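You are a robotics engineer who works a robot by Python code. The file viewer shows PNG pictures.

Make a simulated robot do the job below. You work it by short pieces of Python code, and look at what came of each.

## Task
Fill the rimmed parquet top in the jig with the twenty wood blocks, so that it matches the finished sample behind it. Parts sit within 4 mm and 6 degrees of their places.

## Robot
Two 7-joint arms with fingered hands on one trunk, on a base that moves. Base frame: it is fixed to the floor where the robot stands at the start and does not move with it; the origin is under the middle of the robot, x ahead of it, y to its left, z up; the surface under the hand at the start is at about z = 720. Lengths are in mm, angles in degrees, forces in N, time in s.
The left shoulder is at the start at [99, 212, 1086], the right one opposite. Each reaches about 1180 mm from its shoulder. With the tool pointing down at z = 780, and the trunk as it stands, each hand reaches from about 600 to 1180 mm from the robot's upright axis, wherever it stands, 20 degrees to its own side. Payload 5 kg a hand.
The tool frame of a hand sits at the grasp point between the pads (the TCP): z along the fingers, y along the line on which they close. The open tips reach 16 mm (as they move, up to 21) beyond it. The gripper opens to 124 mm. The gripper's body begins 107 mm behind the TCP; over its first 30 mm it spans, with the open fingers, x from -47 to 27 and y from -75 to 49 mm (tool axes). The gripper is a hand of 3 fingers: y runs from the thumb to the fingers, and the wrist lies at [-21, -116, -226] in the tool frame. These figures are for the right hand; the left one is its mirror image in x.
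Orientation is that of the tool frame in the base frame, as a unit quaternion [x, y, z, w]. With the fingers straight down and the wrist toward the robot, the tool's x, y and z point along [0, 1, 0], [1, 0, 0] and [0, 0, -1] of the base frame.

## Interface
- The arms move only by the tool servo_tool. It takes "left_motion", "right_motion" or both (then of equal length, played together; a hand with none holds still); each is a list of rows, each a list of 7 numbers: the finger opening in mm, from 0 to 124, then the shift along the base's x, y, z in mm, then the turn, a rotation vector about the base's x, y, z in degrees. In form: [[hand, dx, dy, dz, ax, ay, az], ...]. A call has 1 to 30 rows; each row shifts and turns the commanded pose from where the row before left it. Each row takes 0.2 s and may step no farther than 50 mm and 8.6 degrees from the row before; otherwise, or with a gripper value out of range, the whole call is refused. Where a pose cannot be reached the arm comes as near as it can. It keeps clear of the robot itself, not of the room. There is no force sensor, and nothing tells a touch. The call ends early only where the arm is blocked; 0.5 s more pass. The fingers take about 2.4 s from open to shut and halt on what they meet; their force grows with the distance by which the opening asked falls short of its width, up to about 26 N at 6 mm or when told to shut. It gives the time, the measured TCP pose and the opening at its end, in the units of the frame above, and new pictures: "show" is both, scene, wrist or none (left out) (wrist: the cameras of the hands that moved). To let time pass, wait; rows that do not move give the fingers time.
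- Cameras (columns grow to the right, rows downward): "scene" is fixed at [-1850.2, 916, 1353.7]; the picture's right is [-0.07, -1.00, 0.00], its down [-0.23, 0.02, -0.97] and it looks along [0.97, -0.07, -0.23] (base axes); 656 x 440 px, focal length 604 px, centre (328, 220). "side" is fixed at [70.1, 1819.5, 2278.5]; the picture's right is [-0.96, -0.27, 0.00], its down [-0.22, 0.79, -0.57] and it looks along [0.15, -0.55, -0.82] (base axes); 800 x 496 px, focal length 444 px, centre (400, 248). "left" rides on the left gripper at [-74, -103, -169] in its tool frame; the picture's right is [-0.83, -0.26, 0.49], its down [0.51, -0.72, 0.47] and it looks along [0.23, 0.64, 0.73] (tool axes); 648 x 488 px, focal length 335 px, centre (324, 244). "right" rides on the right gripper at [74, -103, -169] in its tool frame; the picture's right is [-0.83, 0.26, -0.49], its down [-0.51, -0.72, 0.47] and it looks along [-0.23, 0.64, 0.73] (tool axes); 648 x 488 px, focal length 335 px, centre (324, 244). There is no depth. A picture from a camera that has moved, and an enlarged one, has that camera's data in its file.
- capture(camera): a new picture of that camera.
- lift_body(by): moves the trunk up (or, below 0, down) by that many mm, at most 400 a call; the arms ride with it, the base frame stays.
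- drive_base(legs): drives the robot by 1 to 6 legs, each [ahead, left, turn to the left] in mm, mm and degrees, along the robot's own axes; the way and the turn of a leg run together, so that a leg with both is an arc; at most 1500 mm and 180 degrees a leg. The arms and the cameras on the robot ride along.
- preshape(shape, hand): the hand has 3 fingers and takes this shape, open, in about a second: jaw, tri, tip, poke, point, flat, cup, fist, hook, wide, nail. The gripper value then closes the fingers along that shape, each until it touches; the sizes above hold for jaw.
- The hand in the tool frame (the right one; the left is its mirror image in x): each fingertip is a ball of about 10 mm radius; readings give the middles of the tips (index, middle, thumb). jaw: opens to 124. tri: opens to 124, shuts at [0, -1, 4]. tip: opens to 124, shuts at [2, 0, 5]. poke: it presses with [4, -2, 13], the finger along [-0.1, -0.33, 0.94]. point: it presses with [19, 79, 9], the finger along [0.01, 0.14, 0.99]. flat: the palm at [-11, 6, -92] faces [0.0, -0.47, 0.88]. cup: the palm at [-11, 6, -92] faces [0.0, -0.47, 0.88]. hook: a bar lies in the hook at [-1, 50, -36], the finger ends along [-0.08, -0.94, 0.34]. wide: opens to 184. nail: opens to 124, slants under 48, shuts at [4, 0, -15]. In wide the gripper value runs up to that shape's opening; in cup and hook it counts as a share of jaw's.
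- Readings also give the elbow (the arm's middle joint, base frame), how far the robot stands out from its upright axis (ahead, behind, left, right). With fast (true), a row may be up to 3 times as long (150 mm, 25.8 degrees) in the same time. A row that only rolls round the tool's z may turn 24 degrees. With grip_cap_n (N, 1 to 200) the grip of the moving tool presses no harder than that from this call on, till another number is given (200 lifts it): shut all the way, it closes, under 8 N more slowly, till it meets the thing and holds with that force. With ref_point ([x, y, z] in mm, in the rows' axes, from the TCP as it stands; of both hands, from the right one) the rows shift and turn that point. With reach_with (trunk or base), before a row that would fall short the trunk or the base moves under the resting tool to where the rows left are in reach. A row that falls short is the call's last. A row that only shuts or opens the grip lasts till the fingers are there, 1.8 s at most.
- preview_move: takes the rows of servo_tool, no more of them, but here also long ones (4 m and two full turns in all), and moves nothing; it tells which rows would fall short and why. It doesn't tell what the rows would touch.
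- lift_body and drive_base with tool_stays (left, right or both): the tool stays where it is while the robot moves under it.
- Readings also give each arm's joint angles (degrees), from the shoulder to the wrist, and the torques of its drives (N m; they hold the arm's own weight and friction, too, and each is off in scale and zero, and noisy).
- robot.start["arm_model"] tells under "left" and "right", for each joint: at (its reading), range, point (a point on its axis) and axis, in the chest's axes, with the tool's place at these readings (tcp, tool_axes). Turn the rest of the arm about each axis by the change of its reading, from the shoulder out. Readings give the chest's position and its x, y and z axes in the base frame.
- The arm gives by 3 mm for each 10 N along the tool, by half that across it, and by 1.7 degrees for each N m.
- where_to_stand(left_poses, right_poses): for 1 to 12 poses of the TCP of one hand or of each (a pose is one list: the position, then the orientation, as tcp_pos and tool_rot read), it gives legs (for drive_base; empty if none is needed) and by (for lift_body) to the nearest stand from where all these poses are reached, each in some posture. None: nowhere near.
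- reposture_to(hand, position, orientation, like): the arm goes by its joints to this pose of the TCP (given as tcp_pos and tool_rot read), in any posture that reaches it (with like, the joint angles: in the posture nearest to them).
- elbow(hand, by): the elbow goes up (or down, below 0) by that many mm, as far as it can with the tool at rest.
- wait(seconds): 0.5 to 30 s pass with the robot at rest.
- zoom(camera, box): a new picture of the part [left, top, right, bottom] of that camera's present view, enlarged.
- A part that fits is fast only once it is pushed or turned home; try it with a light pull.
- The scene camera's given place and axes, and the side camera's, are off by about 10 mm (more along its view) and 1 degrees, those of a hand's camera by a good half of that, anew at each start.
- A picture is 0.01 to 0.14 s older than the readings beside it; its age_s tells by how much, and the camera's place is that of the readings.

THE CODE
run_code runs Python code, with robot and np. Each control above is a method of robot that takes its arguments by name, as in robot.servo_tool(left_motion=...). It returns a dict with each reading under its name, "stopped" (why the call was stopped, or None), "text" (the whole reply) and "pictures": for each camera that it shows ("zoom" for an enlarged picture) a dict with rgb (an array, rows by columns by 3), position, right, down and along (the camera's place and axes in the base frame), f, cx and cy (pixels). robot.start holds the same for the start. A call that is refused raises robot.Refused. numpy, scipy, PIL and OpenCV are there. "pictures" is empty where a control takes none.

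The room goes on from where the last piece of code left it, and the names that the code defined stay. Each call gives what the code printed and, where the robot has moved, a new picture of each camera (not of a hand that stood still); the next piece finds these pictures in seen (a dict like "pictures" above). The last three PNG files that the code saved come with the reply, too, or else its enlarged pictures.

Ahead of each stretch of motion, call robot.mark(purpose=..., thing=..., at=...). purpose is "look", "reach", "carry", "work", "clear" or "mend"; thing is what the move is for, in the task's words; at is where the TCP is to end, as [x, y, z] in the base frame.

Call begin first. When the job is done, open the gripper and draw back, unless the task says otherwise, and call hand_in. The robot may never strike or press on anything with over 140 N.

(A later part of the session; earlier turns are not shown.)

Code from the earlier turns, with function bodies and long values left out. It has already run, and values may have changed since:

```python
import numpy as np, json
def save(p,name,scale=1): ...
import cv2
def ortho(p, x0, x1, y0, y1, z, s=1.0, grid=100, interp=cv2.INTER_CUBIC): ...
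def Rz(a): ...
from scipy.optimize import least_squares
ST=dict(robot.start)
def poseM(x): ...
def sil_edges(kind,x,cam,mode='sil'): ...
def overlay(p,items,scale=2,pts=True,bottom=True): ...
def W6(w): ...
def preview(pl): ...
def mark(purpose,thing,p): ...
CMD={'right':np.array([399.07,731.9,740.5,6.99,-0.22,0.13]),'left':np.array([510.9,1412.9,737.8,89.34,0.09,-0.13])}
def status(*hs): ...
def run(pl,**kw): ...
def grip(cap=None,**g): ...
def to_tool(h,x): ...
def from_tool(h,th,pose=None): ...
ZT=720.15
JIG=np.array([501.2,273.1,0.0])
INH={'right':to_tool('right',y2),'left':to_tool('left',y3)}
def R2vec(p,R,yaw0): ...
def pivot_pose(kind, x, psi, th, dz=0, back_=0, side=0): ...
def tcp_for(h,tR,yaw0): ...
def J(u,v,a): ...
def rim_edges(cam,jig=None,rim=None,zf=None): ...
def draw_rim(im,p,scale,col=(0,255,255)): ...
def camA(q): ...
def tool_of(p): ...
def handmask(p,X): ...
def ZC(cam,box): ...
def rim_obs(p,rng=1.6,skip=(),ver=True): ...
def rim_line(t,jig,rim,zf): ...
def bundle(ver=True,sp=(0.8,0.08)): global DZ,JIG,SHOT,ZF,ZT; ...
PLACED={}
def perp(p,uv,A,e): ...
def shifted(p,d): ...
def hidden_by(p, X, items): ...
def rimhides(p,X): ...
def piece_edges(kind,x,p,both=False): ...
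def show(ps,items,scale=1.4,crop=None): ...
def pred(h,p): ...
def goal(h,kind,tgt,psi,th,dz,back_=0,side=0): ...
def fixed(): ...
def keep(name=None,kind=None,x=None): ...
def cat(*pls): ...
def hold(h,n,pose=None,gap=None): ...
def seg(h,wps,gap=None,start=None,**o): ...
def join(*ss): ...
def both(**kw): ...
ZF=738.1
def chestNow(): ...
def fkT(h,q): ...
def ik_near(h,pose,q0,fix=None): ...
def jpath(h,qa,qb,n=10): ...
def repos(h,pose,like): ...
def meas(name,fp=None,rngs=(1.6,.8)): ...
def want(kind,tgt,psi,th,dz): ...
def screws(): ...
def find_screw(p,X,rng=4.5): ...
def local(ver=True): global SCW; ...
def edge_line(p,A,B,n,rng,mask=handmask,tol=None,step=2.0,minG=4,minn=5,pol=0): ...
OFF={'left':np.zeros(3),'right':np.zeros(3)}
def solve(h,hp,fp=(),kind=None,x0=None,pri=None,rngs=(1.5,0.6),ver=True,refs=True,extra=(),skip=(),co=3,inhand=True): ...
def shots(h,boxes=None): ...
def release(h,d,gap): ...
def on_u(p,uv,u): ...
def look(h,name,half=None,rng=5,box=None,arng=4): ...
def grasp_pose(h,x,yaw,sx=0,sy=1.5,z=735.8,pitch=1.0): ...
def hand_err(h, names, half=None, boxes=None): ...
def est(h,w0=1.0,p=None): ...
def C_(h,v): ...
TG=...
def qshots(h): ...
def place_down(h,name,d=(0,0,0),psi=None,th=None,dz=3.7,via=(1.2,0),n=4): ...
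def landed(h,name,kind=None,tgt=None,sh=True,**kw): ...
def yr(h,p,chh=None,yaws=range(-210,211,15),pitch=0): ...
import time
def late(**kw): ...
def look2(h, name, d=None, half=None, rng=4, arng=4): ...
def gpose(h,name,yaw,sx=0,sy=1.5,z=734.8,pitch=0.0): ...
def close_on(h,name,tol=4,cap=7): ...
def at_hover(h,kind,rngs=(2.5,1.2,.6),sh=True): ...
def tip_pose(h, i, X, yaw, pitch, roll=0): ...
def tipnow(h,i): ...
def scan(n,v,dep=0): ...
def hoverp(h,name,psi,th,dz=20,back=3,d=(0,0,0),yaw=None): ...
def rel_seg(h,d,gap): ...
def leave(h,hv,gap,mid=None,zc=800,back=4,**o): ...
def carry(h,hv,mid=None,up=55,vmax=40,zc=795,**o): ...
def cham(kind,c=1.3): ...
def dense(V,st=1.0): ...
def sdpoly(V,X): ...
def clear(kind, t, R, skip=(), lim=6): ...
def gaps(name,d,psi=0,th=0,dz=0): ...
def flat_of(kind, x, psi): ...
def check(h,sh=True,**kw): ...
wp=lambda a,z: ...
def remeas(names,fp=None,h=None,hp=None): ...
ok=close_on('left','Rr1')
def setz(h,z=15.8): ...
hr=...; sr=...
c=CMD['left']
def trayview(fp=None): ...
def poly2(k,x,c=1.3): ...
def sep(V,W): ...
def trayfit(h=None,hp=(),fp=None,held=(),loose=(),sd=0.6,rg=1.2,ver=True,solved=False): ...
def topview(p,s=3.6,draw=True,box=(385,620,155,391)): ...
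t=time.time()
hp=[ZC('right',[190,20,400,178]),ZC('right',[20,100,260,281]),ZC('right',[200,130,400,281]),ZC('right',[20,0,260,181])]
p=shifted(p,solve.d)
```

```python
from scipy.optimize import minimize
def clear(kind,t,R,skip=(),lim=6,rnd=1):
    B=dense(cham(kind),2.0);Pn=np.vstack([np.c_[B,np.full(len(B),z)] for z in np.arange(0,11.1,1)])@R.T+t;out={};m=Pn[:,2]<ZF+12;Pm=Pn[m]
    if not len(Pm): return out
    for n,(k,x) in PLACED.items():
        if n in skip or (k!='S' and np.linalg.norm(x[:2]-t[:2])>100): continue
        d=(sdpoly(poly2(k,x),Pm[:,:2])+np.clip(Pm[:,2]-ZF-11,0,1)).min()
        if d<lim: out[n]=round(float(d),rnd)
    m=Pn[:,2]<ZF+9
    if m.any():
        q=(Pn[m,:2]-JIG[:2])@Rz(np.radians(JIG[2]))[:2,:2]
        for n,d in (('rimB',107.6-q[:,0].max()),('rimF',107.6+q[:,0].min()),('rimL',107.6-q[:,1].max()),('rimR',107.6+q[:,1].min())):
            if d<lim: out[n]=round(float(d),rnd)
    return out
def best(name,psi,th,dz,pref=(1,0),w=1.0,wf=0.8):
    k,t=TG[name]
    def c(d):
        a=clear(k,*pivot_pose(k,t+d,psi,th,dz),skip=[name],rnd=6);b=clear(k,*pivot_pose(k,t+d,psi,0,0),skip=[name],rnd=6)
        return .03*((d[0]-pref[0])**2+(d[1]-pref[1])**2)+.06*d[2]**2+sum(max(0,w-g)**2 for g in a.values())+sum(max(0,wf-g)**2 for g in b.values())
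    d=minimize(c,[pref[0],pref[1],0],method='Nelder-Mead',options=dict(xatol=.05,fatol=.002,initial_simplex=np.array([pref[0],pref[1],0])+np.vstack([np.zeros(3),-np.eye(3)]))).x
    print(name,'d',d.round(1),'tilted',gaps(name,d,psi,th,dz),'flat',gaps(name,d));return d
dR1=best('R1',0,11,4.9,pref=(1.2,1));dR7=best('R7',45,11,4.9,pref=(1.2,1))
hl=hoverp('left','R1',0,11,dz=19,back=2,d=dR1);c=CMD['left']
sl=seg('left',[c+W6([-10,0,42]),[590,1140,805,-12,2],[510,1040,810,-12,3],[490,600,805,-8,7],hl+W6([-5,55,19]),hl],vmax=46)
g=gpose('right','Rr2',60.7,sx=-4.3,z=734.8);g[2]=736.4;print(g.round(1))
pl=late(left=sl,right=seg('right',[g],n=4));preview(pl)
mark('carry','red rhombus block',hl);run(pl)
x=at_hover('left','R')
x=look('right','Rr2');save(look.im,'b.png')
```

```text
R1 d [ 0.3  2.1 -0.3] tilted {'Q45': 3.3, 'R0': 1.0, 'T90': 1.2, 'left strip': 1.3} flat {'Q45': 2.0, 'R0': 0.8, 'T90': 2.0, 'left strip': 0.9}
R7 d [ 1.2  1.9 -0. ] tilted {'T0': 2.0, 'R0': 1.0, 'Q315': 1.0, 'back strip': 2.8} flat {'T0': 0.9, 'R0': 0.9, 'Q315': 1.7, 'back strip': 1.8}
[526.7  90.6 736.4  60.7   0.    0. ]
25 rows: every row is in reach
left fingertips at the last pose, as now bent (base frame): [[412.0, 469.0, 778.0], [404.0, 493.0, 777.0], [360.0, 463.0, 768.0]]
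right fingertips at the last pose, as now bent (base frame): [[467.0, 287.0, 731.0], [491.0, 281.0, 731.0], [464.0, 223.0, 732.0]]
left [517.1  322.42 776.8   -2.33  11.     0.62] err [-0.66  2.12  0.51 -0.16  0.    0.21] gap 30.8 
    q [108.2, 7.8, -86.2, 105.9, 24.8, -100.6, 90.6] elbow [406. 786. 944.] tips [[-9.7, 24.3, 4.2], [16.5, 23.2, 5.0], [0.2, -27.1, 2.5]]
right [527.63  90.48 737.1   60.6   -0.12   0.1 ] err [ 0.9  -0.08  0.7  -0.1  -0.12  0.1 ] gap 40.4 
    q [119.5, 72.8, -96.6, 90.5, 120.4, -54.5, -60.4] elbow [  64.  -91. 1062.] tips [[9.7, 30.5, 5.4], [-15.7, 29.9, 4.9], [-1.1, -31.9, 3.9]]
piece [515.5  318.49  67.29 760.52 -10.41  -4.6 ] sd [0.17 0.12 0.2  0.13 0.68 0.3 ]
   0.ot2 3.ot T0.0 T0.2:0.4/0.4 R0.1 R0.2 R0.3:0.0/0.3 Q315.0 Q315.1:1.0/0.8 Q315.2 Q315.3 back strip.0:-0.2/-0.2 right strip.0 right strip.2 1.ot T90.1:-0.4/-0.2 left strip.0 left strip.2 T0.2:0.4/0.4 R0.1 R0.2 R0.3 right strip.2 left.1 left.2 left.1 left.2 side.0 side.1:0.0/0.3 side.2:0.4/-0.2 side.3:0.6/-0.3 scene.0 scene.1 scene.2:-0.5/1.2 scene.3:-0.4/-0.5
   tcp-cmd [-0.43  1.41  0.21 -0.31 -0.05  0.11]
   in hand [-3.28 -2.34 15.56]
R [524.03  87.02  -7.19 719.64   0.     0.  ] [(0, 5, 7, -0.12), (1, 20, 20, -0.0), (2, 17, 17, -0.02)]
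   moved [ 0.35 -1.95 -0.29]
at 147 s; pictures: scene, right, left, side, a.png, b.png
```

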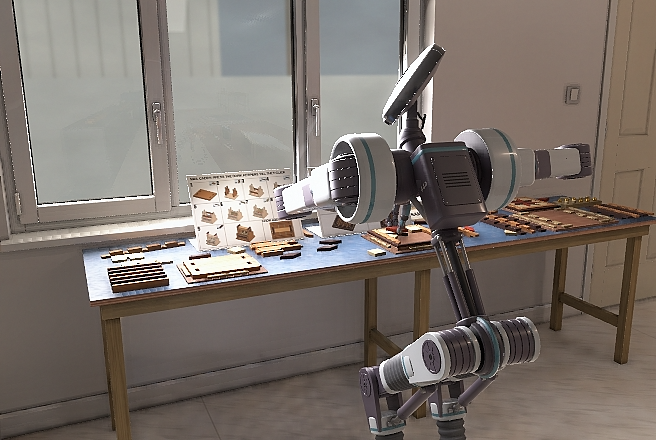

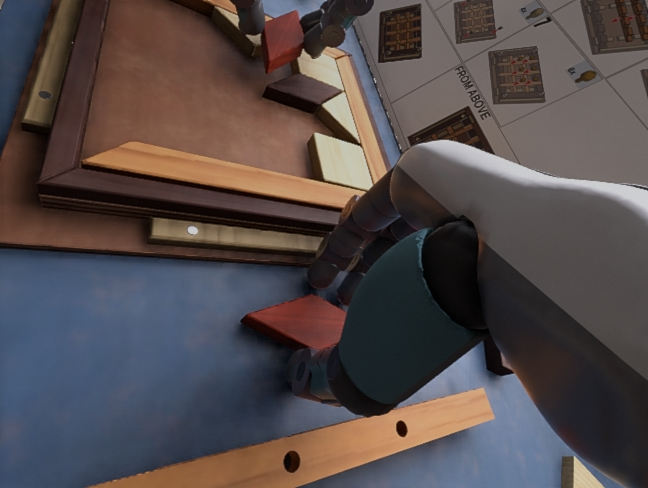

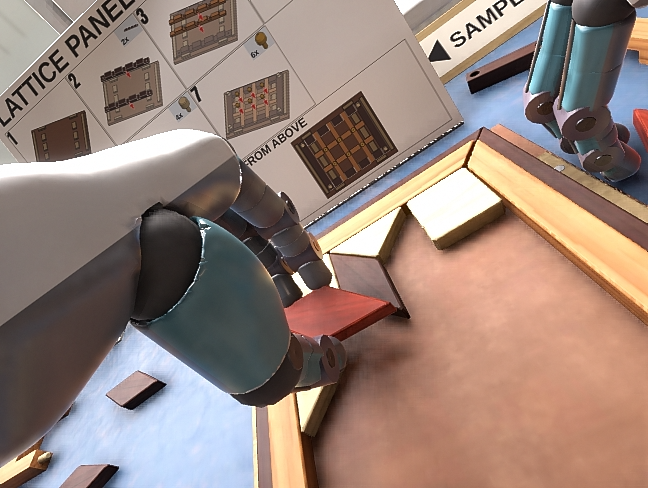

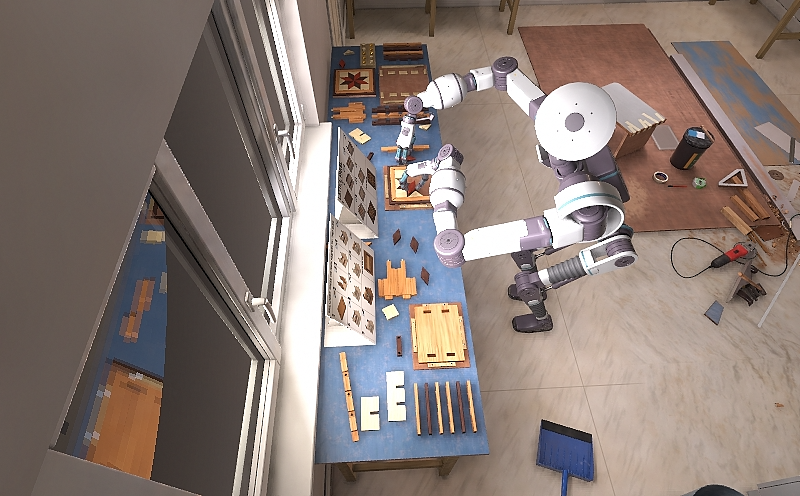

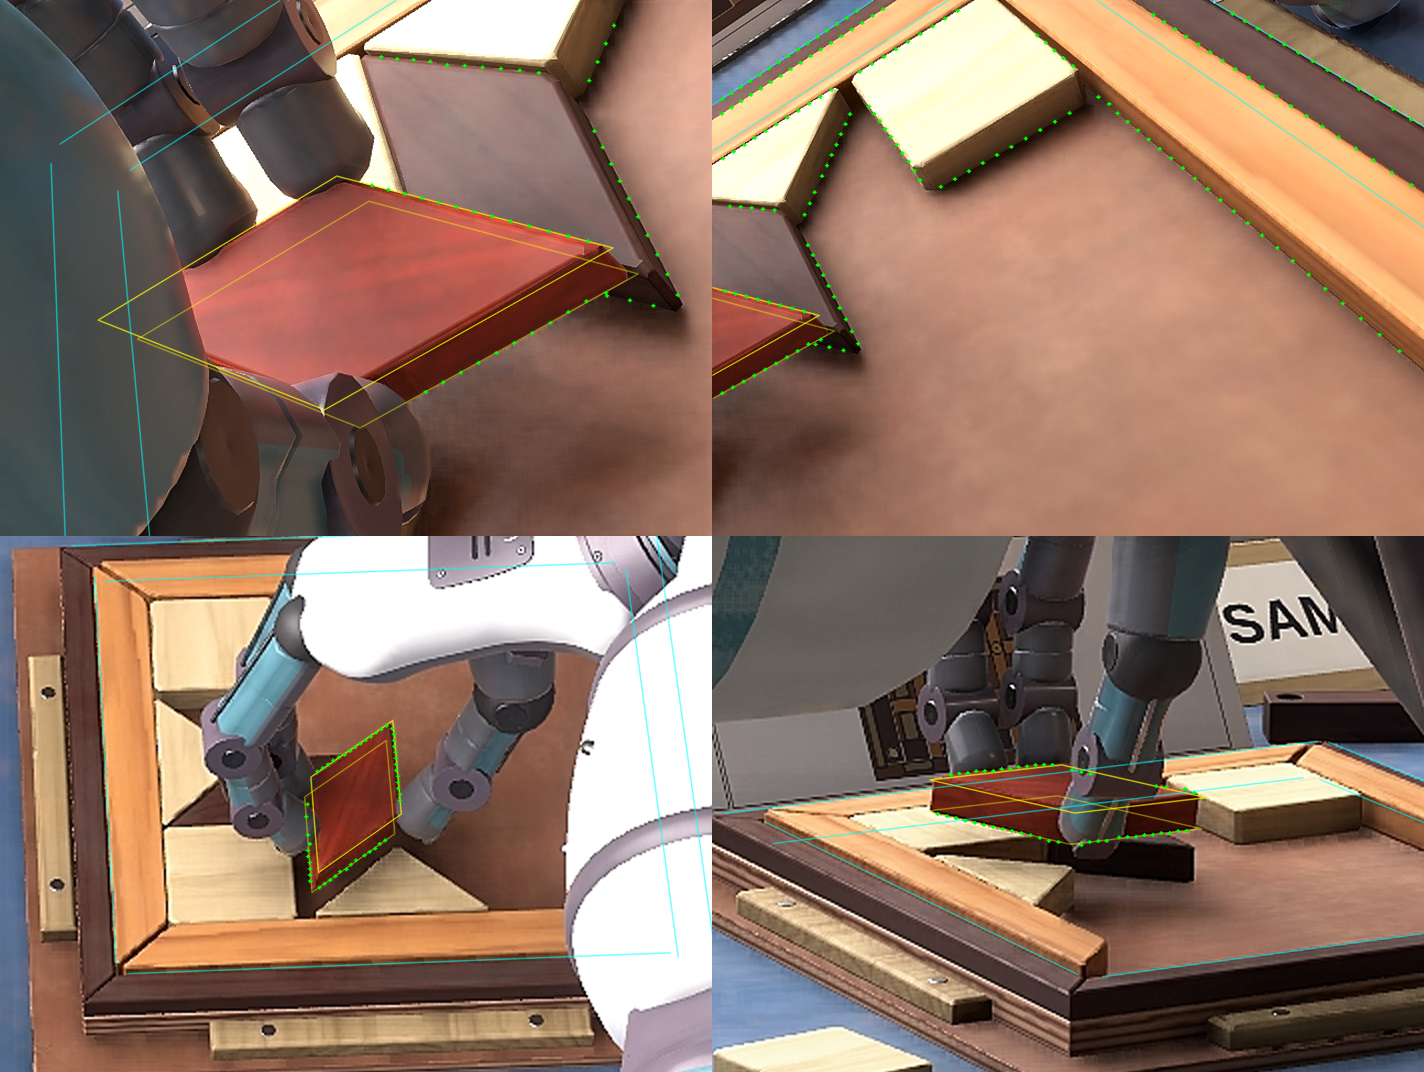

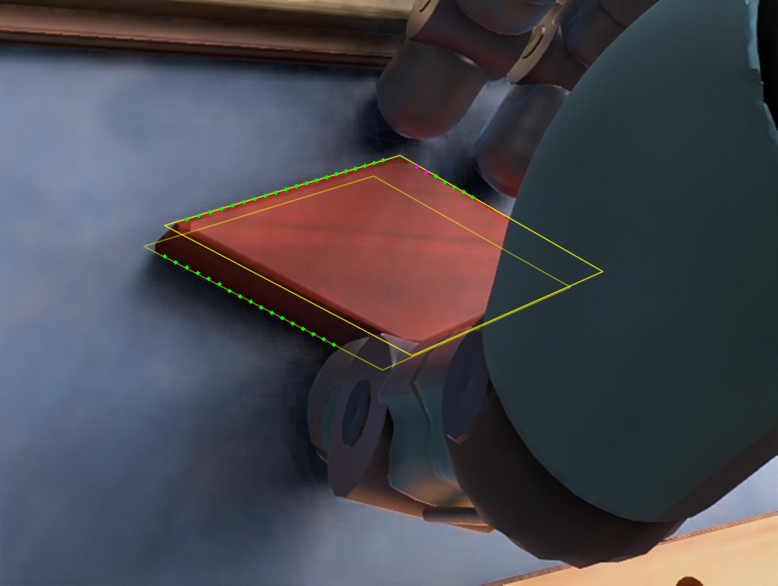

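```python
def tipgaps(h,t,R,tips=None,opn=0,skip=()):
    T_=np.array(ST[h+'_fingertips'] if tips is None else tips,float).copy();T_[:,2]=[5,5,3.6];T_[:2,1]+=opn;T_[2,1]-=opn;out={}
    prisms=[(n,poly2(k,x),ZF+12) for n,(k,x) in PLACED.items() if n not in skip]
    for a in (0,90,180,270):
        V=np.array([[107.5,-120],[120.4,-120],[120.4,120],[107.5,120]])@Rz(np.radians(a+JIG[2]))[:2,:2].T+JIG[:2];prisms.append(('rim',V,ZF+9))
    for i,nm in enumerate(('index','middle','thumb')):
        c=t+R@T_[i];nl=[c+R@np.array([dx,4.5 if i<2 else -5,11.3 if i<2 else 12.8]) for dx in(-3,0,3)];b=(min(q[2] for q in nl)-ZF,'floor')
        for n,V,zt in prisms:
            s=sdpoly(V,c[None,:2])[0];d=(np.hypot(max(s+.6,0),max(c[2]-zt+.6,0))-.6)-10
            for q in nl: d=min(d,max(sdpoly(V,q[None,:2])[0],q[2]-zt))
            if d<b[0]: b=(d,n)
        out[nm]=(round(float(b[0]),1),b[1])
    return out
def tryp(h,name,d,psi,th,dz):
    k,t=TG[name];tR=pivot_pose(k,t+np.array(d,float),psi,th,dz);R=tR[1]@INH[h][1].T;p=tR[0]-R@INH[h][0]
    print(d,th,dz,'tilt',gaps(name,d,psi,th,dz),'flat',gaps(name,d),'\n      tips',tipgaps(h,p,R,skip=[name]),'\n      open',tipgaps(h,p,R,opn=5,skip=[name]))
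tryp('left','R1',(-0.3,1.5,-0.2),0,7.5,7.5);tryp('left','R1',(-0.8,0.9,-0.2),0,8,7.2);tryp('left','R1',(-1.5,0.3,-0.2),0,9,6.5)
```

```text
(-0.3, 1.5, -0.2) 7.5 7.5 tilt {'Q45': 4.9, 'R0': 0.8, 'T90': 1.7, 'left strip': 2.5} flat {'Q45': 2.7, 'R0': 0.8, 'T90': 2.0, 'left strip': 1.5} 
      tips {'index': (0.9, 'R0'), 'middle': (0.8, 'Q45'), 'thumb': (-0.9, 'T90')} 
      open {'index': (1.5, 'R0'), 'middle': (1.4, 'Q45'), 'thumb': (1.2, 'T90')}
(-0.8, 0.9, -0.2) 8 7.2 tilt {'Q45': 5.4, 'R0': 0.8, 'T90': 1.8, 'left strip': 3.0} flat {'Q45': 3.2, 'R0': 0.7, 'T90': 2.1, 'left strip': 2.1} 
      tips {'index': (1.0, 'R0'), 'middle': (0.9, 'Q45'), 'thumb': (-0.6, 'T90')} 
      open {'index': (1.6, 'R0'), 'middle': (1.5, 'Q45'), 'thumb': (1.7, 'T90')}
(-1.5, 0.3, -0.2) 9 6.5 tilt {'Q45': 5.3, 'R0': 0.8, 'T90': 1.6, 'left strip': 3.5} flat {'Q45': 3.9, 'R0': 0.8, 'T90': 2.0, 'left strip': 2.7} 
      tips {'index': (1.1, 'R0'), 'middle': (1.0, 'Q45'), 'thumb': (-0.3, 'T90')} 
      open {'index': (1.8, 'R0'), 'middle': (1.8, 'Q45'), 'thumb': (2.2, 'T90')}
at 147 s; pictures: none, as the robot has not moved
```

```python
s=place_down('left','R1',(-0.9,1.0,-0.2),psi=0,th=7.5,dz=7.4,via=(0.3,0),n=4)
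mark('carry','red rhombus block',s[0][-1]);run({'left':s})
x,e=check('left');print(tipgaps('left',*solve.tool))
```

```text
left [520.91 319.01 763.    -2.16   7.22   0.09] err [ 0.54  0.47  0.38 -0.13  0.09  0.08] gap 31.1 
    q [106.9, 7.8, -84.8, 103.6, 27.2, -98.9, 89.2] elbow [405. 787. 933.] tips [[-9.7, 24.3, 4.2], [16.5, 23.2, 5.0], [0.2, -27.1, 2.5]]
piece [518.53 315.71  67.99 746.87  -6.7   -4.05] sd [0.22 0.16 0.26 0.2  0.76 0.37]
   0.ot2 3.ot T0.0 T0.2:0.6/0.6 R0.2:-0.5/-0.2 Q315.0:-0.2/-0.2 Q315.1:0.5/0.4 Q315.2 Q315.3:0.3/0.3 back strip.0:-0.2/-0.1 right strip.0 right strip.2 1.ot T90.1:-0.3/-0.3 left strip.0 left strip.2 R0.2:-0.5/-0.2 R0.3:-0.4/-0.2 right strip.2 left.1 left.2 left.1 left.2 side.0:-0.7/-1.6 side.1:1.1/0.2 side.2:-0.1/-0.4 side.3:0.3/-0.9 scene.1:0.5/-0.1 scene.3:-0.5/-0.2
   tcp-cmd [ 0.56  0.53 -0.03 -0.22  0.08 -0.13]
   off [ 0.69 -1.    0.61 -0.13]
   gaps now {'Q45': 3.7, 'R0': -0.6, 'T90': 2.6}  flat [520.3 316.   68. ] {'Q45': 2.6, 'R0': -0.6, 'T90': 2.5, 'left strip': 2.6}
{'index': (0.6, 'Q45'), 'middle': (0.4, 'Q45'), 'thumb': (-0.7, 'T90')}
at 149 s; pictures: scene, left, side, a.png
```

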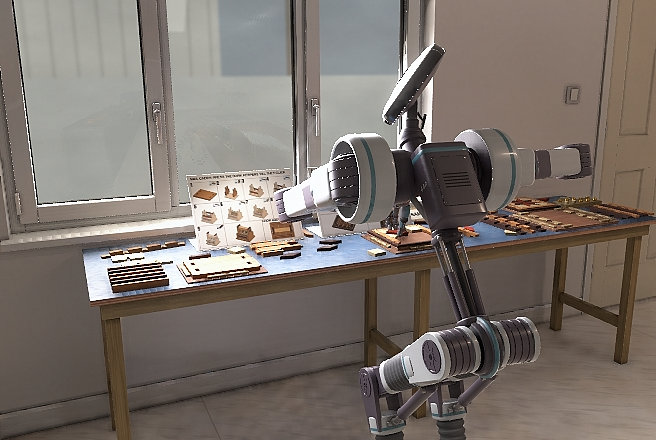

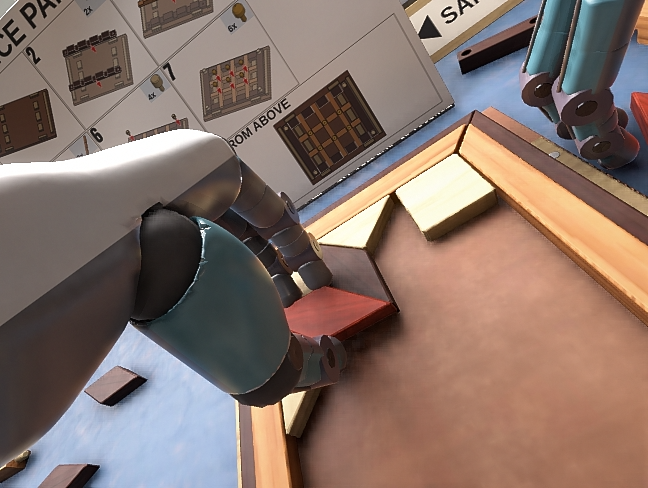

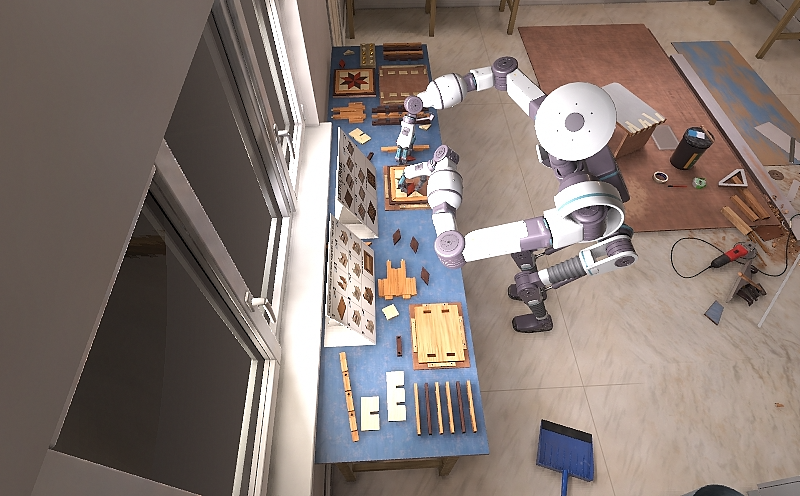

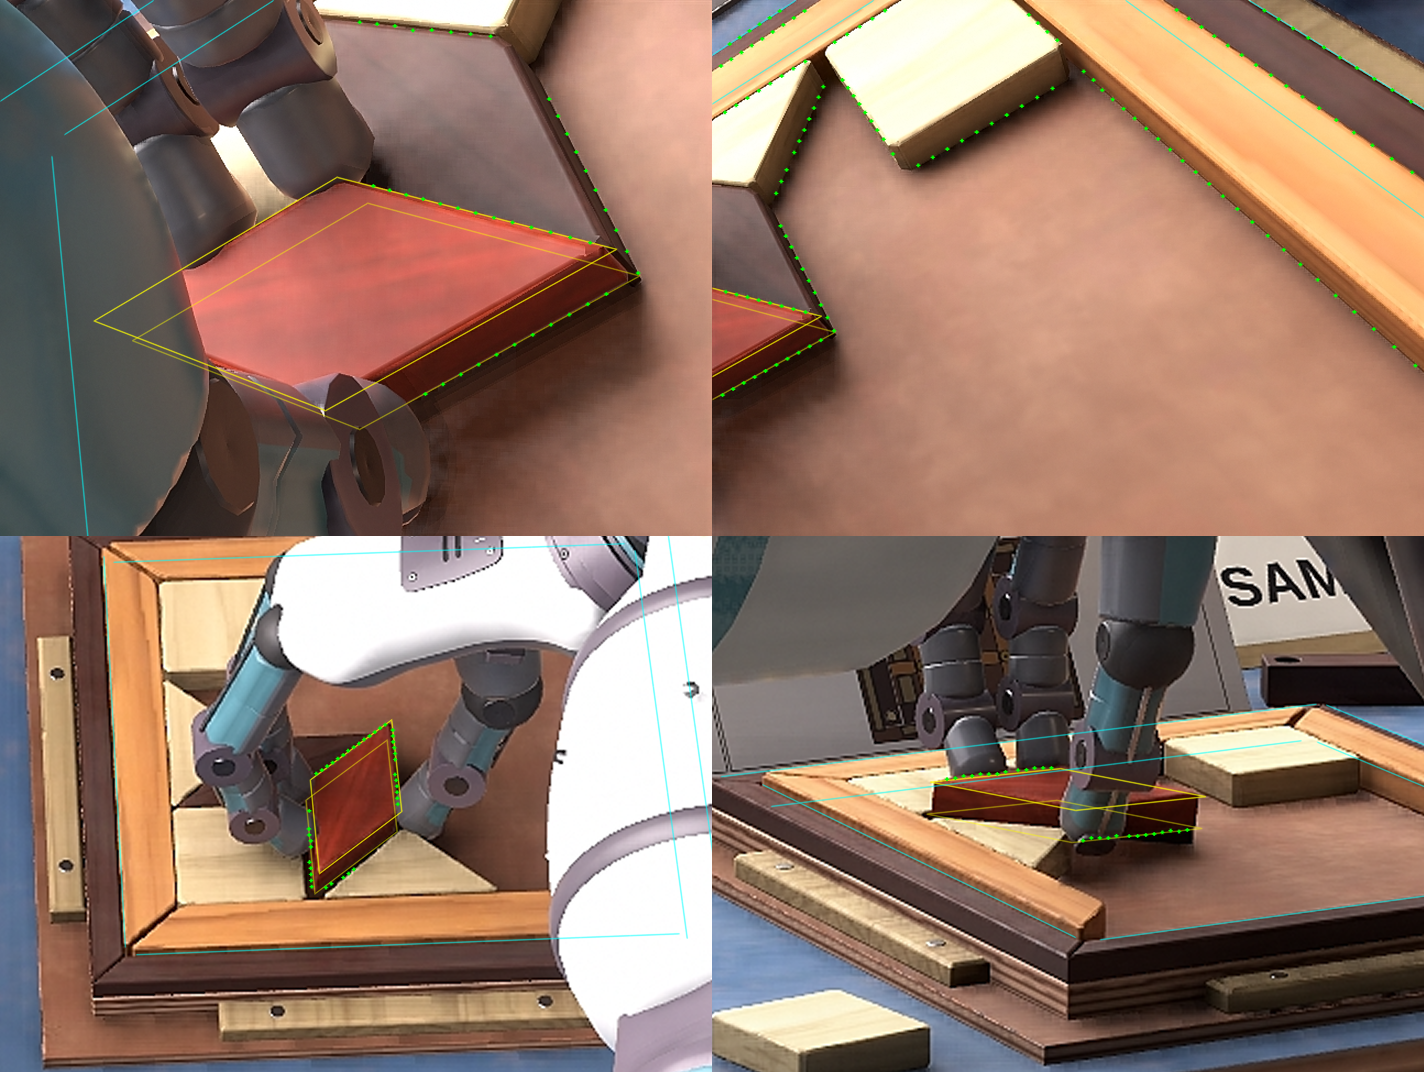

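```python
release('left',[-0.7,1.2,0,-0.3],41)
def landed2(h,name,x0=None,loose=(),sh=True):
    k,t=TG[name];PLACED.pop(name,None);hp=(shots(h) if k=='S' else qshots(h));fp=fixed()
    x=solve(h,hp,fp,k,np.r_[(t if x0 is None else x0)[:3],ZF,0,0],pri=[3,3,3,1.5,2,2],co=2.5,inhand=False)
    OFF[h]=solve.tool[0]-CMD[h][:3];PLACED[name]=(k,np.r_[x[:3],ZF,0,0])
    if sh: save(np.vstack([show([hp[2],hp[0]],[(k,x,(255,255,0))],1.1),show(fp,[(k,x,(255,255,0))],1.1)]),'a.png')
    trayfit(h,hp,fp,loose=[name,*loose],solved=True);return x
y=landed2('left','R1')
```

```text
left [519.36 320.06 764.3   -2.16   7.22   0.09] err [-0.31  0.32  1.68  0.17  0.09  0.08] gap 41.1 
    q [106.8, 7.9, -84.8, 103.9, 27.2, -98.9, 89.3] elbow [403. 787. 934.] tips [[-9.0, 29.5, 5.5], [16.0, 30.2, 4.7], [0.4, -32.4, 3.0]]
piece [522.26 317.91  67.87 737.23  -0.98   0.99] sd [0.27 0.36 0.44 0.25 1.04 0.42]
   0.ot2 3.ot T0.0 T0.2:0.6/0.7 R0.2:-0.6/-0.2 Q315.0:-0.2/-0.2 Q315.1:0.6/0.6 Q315.2 Q315.3:0.3/0.3 back strip.0:-0.3/-0.2 right strip.0 right strip.2 1.ot T90.1:-0.2/-0.1 left strip.0 left strip.2 R0.2:-0.6/-0.3 R0.3:-0.4/-0.2 left.1 left.1 side.1:0.6/0.6 side.2:-0.1/0.3 scene.1 scene.2:-0.0/-0.7 scene.3:-1.0/0.3
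   tcp-cmd [ 0.49  0.61  0.01  0.1   0.14 -0.1 ]
Q45          off [ 1.8  1.5 -0.1] moved [ 0. -0. -0.] 
T0           off [ 1.9  2.4 -0. ] moved [0.2 0.8 0.1] le2
R0           off [0.3 1.8 0.4] moved [ 0.  -0.3  0.5] le2 le2 si2
Q315         off [ 1.3  0.2 -0.7] moved [ 0.1 -0.5  0. ] le1 le2 sc1 sc2
T90          off [-2.8  0.8  0.3] moved [0.1 0.1 0.6] le1 si1
left strip   off [ 0.4  0.8 -0. ] moved [-0.   0.   0.1] le2 si2 sc2
back strip   off [ 1.  -0.1 -0. ] moved [0.2 0.  0. ] 
right strip  off [ 0.  -0.3  0. ] moved [ 0.  -0.1  0.1] le2 sc2
R1           off [1.7 2.7 1. ] moved [-0.1  0.5  0.7] le1 le1 si1 sc1
at 150 s; pictures: scene, left, side, a.png
```

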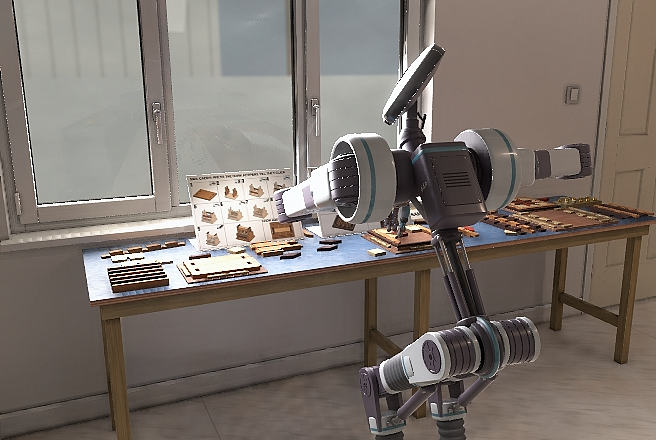

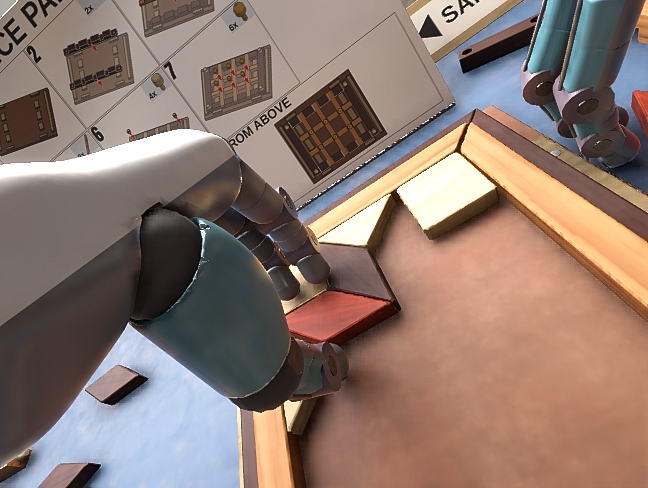

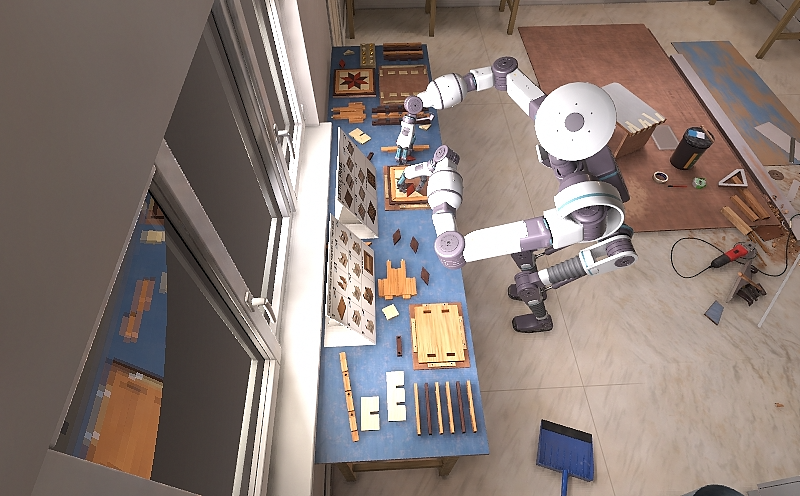

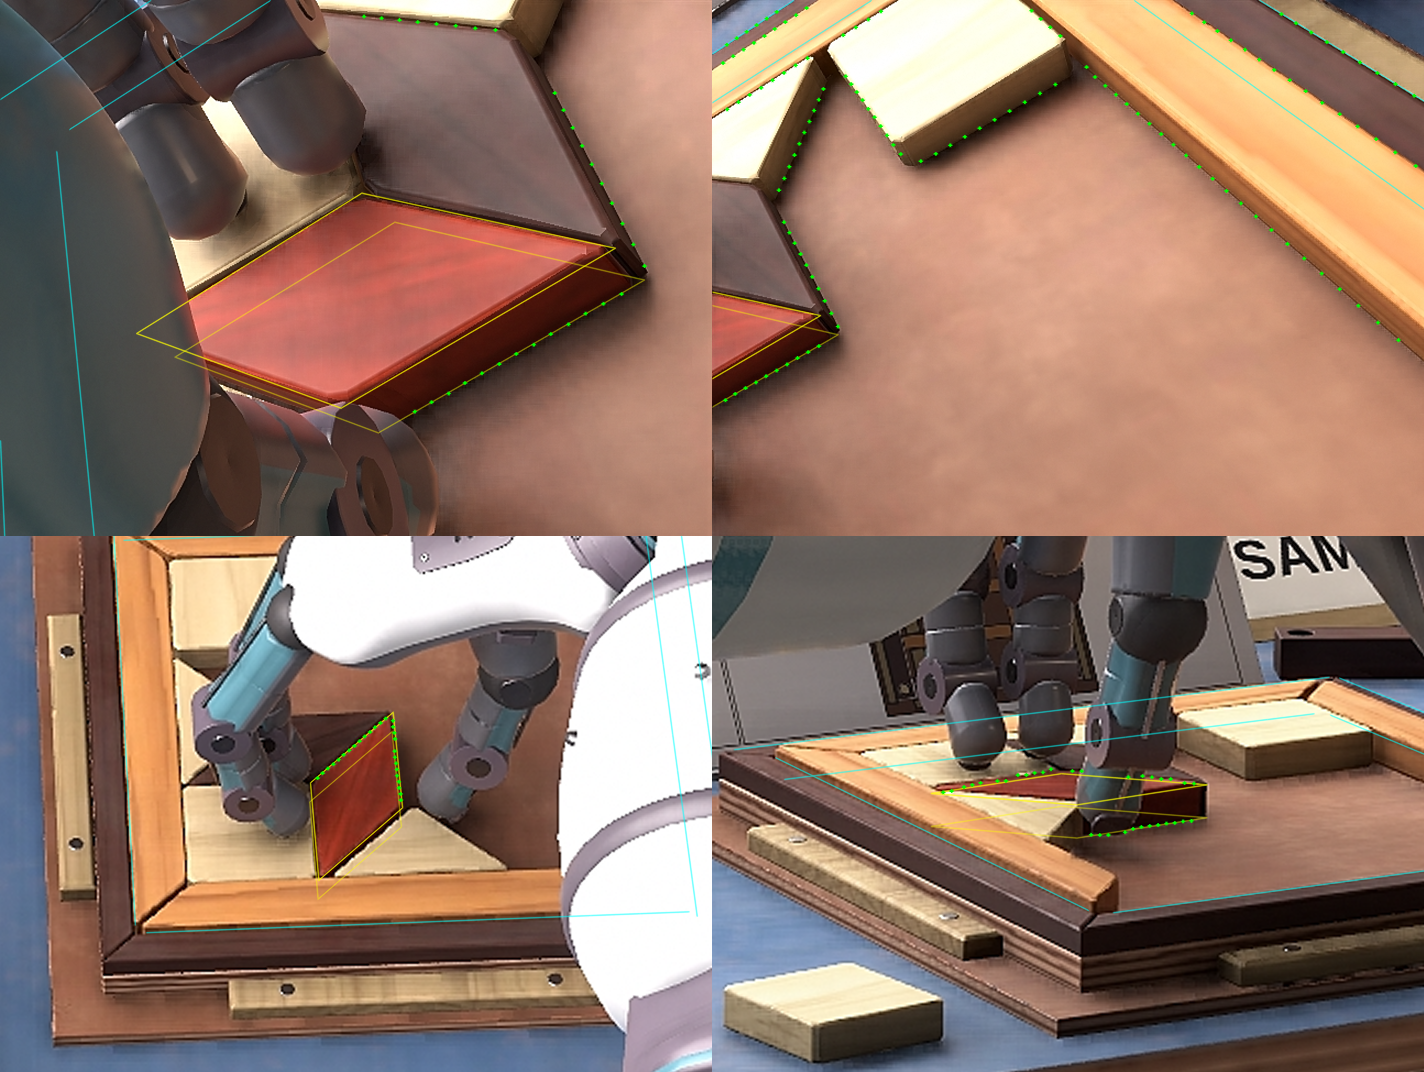

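```python
PLACED['R1']=('R',np.array([522.2,318.0,68.1,ZF,0,0]));PLACED['T0']=('T',np.array([572.3,275.0,0,ZF,0,0]))
mark('reach','red rhombus block',CMD['right'])
est('right');ok=close_on('right','Rr2');save(look.im,'a.png')
p=ZC('side',[345,245,505,344]);save(ortho(p,440,740,660,1080,ZT+12,2.6,20),'b.png')
```

```text
R [524.18  88.16  -7.01 719.64   0.     0.  ] [(0, 7, 7, 0.01), (1, 20, 20, -0.0), (2, 17, 17, 0.03), (3, 0, 1, -0.61)]
   moved [0.15 1.14 0.18]
right [527.69  90.04 737.    60.6    0.     0.  ] err [ 0.96 -0.52  0.6  -0.1   0.    0.  ] gap 30.8 
    q [119.5, 72.8, -96.6, 90.5, 120.4, -54.5, -60.4] elbow [  64.  -93. 1062.] tips [[8.7, 24.2, 4.5], [-14.8, 22.8, 4.9], [-0.2, -26.8, 3.0]]
R [525.09  90.21  -6.9  719.64   0.     0.  ] [(0, 2, 2, 0.01), (1, 18, 18, 0.0), (2, 16, 16, 0.01)]
   moved [0.91 2.06 0.1 ]
   in hand [ 3.02 -0.36 15.95]
at 151 s; pictures: scene, right, side, a.png, b.png
```

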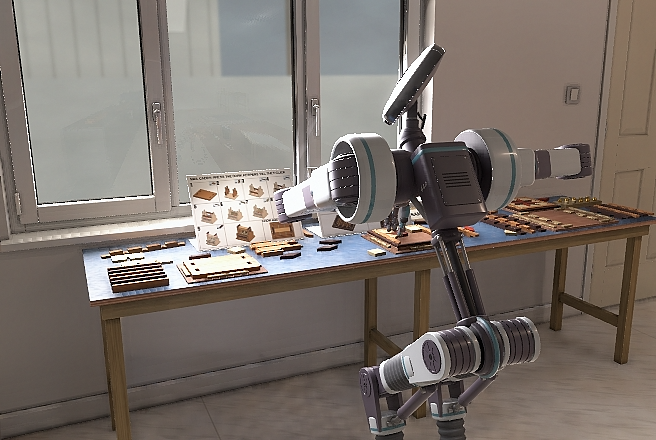

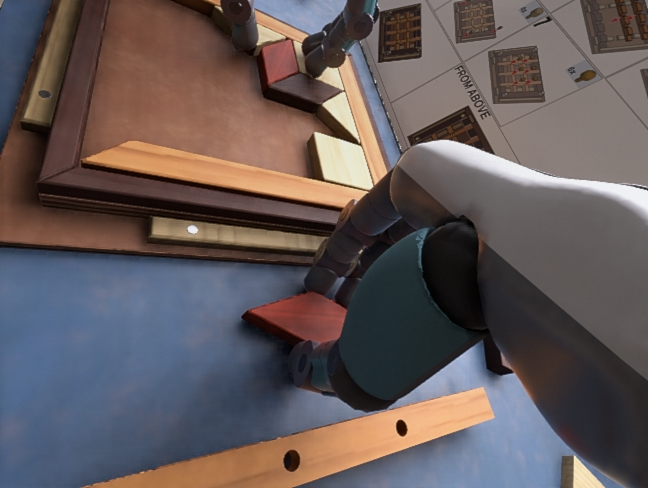

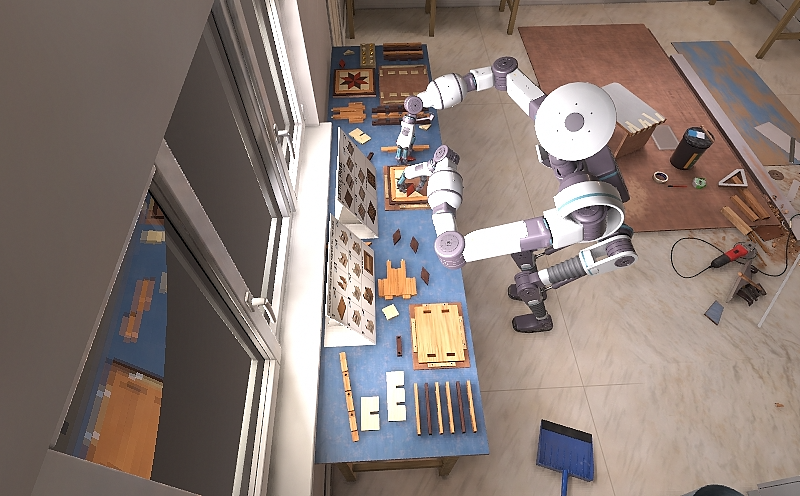

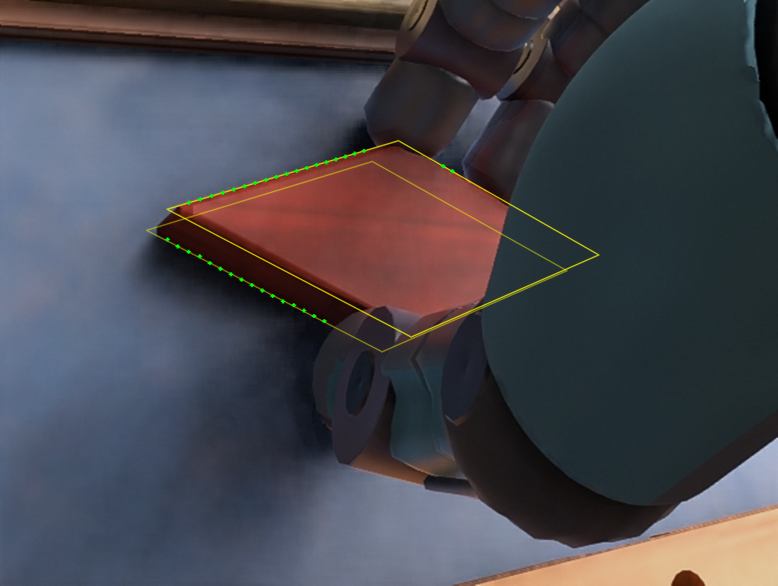

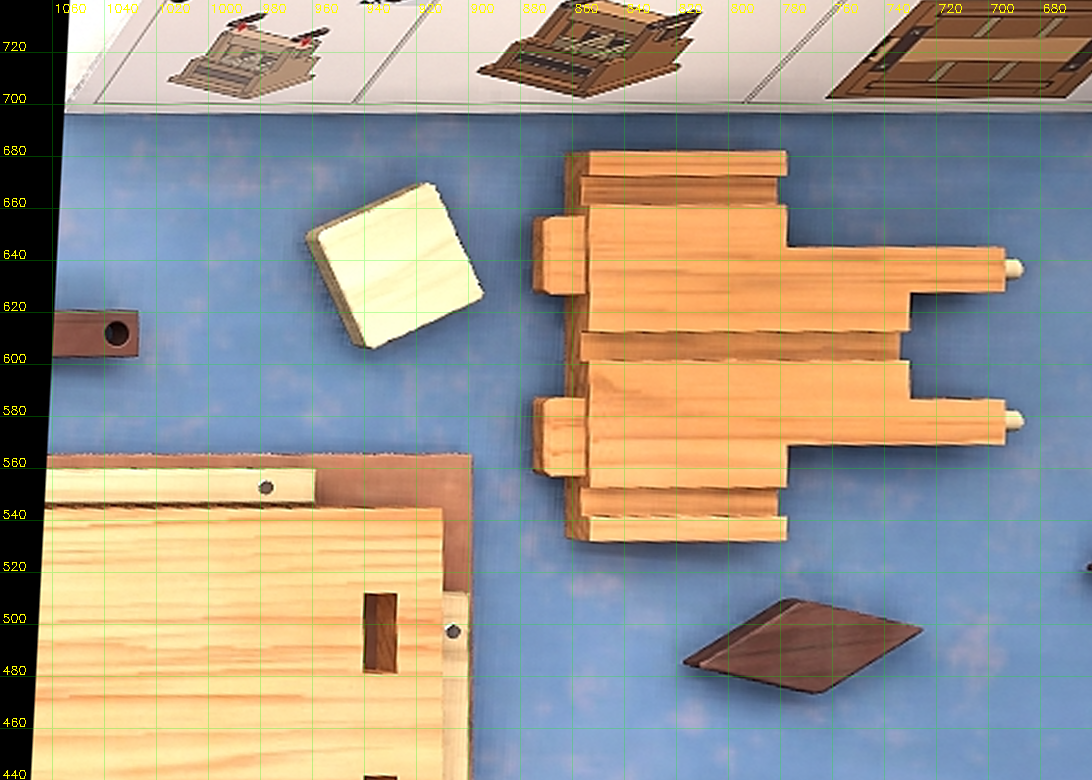

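```python
dR7=best('R7',45,11,4.9,pref=(1.0,0.8));tryp('right','R7',dR7,45,11,4.9)
hr=hoverp('right','R7',45,11,dz=19,back=2,d=dR7)
sr=carry('right',hr,vmax=34)
OFF['left']=np.array([-0.5,0.7,0.])
hl=gpose('left','Q1',-65.4,sx=0,sy=0)+W6([0,0,36])
sl=leave('left',hl,57,mid=[[520,620,812,-30,2]],zc=805)
sr=join(hold('right',1),sr)
pl=both(left=sl,right=sr);preview(pl);print(np.c_[pl['left'][0],pl['right'][0]][::2].round())
mark('carry','red rhombus block',hr);run(pl)
x=at_hover('right','R')
est('left');x=look('left','Q1',half=60);save(look.im,'b.png')
```

```text
R7 d [1.1 1.4 0. ] tilted {'T0': 2.8, 'R0': 1.0, 'Q315': 1.0, 'back strip': 3.2, 'R1': 2.9} flat {'T0': 1.6, 'R0': 1.0, 'Q315': 1.7, 'back strip': 2.2, 'R1': 2.9}
[1.06 1.36 0.03] 11 4.9 tilt {'T0': 2.8, 'R0': 1.0, 'Q315': 1.0, 'back strip': 3.2, 'R1': 2.9} flat {'T0': 1.6, 'R0': 1.0, 'Q315': 1.7, 'back strip': 2.2, 'R1': 2.9} 
      tips {'index': (1.4, 'R0'), 'middle': (1.2, 'T0'), 'thumb': (1.8, 'floor')} 
      open {'index': (2.4, 'T0'), 'middle': (2.1, 'T0'), 'thumb': (0.8, 'floor')}
17 rows: every row is in reach
left fingertips at the last pose, as now bent (base frame): [[319.0, 1055.0, 767.0], [337.0, 1072.0, 767.0], [283.0, 1105.0, 769.0]]
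right fingertips at the last pose, as now bent (base frame): [[437.0, 440.0, 776.0], [458.0, 429.0, 776.0], [423.0, 390.0, 768.0]]
[[520. 320. 763.  -2.   7.   0. 527.  91. 736.  61.   0.   0.]
 [517. 348. 794.  -5.   6.   0. 527.  91. 743.  61.   0.   0.]
 [517. 434. 807. -13.   4.   0. 527.  94. 759.  60.   0.  -0.]
 [520. 521. 809. -21.   3.   0. 531. 133. 791.  56.   4.  -0.]
 [531. 608. 810. -30.   2.   0. 538. 196. 792.  49.   9.  -0.]
 [551. 692. 810. -39.   2.   0. 543. 244. 780.  46.  11.  -0.]
 [580. 775. 808. -49.   1.   0. 544. 253. 776.  45.  11.  -0.]
 [611. 856. 800. -59.   0.   0. 544. 253. 776.  45.  11.  -0.]
 [635. 917. 779. -65.   0.   0. 544. 253. 776.  45.  11.  -0.]]
left [638.52 926.59 771.7  -65.52   0.08   0.21] err [-0.04  0.69  0.9  -0.12  0.08  0.21] gap 54.9 
    q [105.1, 65.8, -72.3, 88.0, 108.1, -60.9, -48.0] elbow [ 194. 1196. 1016.] tips [[-9.4, 38.3, 4.2], [15.5, 37.3, 4.8], [-0.3, -39.1, 3.6]]
right [543.62 250.28 778.2   45.13  10.92   0.17] err [-0.4  -2.3   1.91 -0.09 -0.08  0.21] gap 30.6 
    q [123.0, 71.7, -100.0, 109.4, 100.2, -31.7, -20.5] elbow [  75.  -91. 1074.] tips [[8.3, 23.1, 5.1], [-15.7, 23.8, 5.2], [-0.2, -26.8, 3.0]]
piece [542.28 253.16 -22.46 761.29   8.94  -4.12] sd [0.19 0.11 0.17 0.11 0.72 0.23]
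   1.ot2 T90.1:0.2/0.3 T90.2:0.2/0.3 left strip.0 left strip.2 left strip.3:0.3/0.2 R1.0:0.1/0.8 R1.1:0.3/0.5 0.ot2 3.ot Q315.2 back strip.0 right strip.0 right strip.2 R0.2:-0.4/-0.4 R0.3 R1.1:0.5/0.5 right.1 right.2 right.1 right.2 side.0:-0.4/-0.4 side.1:0.3/0.4 side.2 side.3:0.2/0.0 scene.0:-0.2/-0.4 scene.1:0.2/-0.2 scene.2:0.7/0.5 scene.3:-0.1/-0.3
   tcp-cmd [-0.46 -1.6   0.95 -0.06 -0.23  0.2 ]
   in hand [ 2.32 -0.3  16.  ]
Q [640.61 927.9   24.55 719.64   0.     0.  ] [(1, 10, 10, -0.13), (2, 20, 20, -0.01), (3, 18, 18, -0.08)]
   moved [ 2.55  1.29 -0.16]
at 155 s; pictures: scene, right, left, side, a.png, b.png
```

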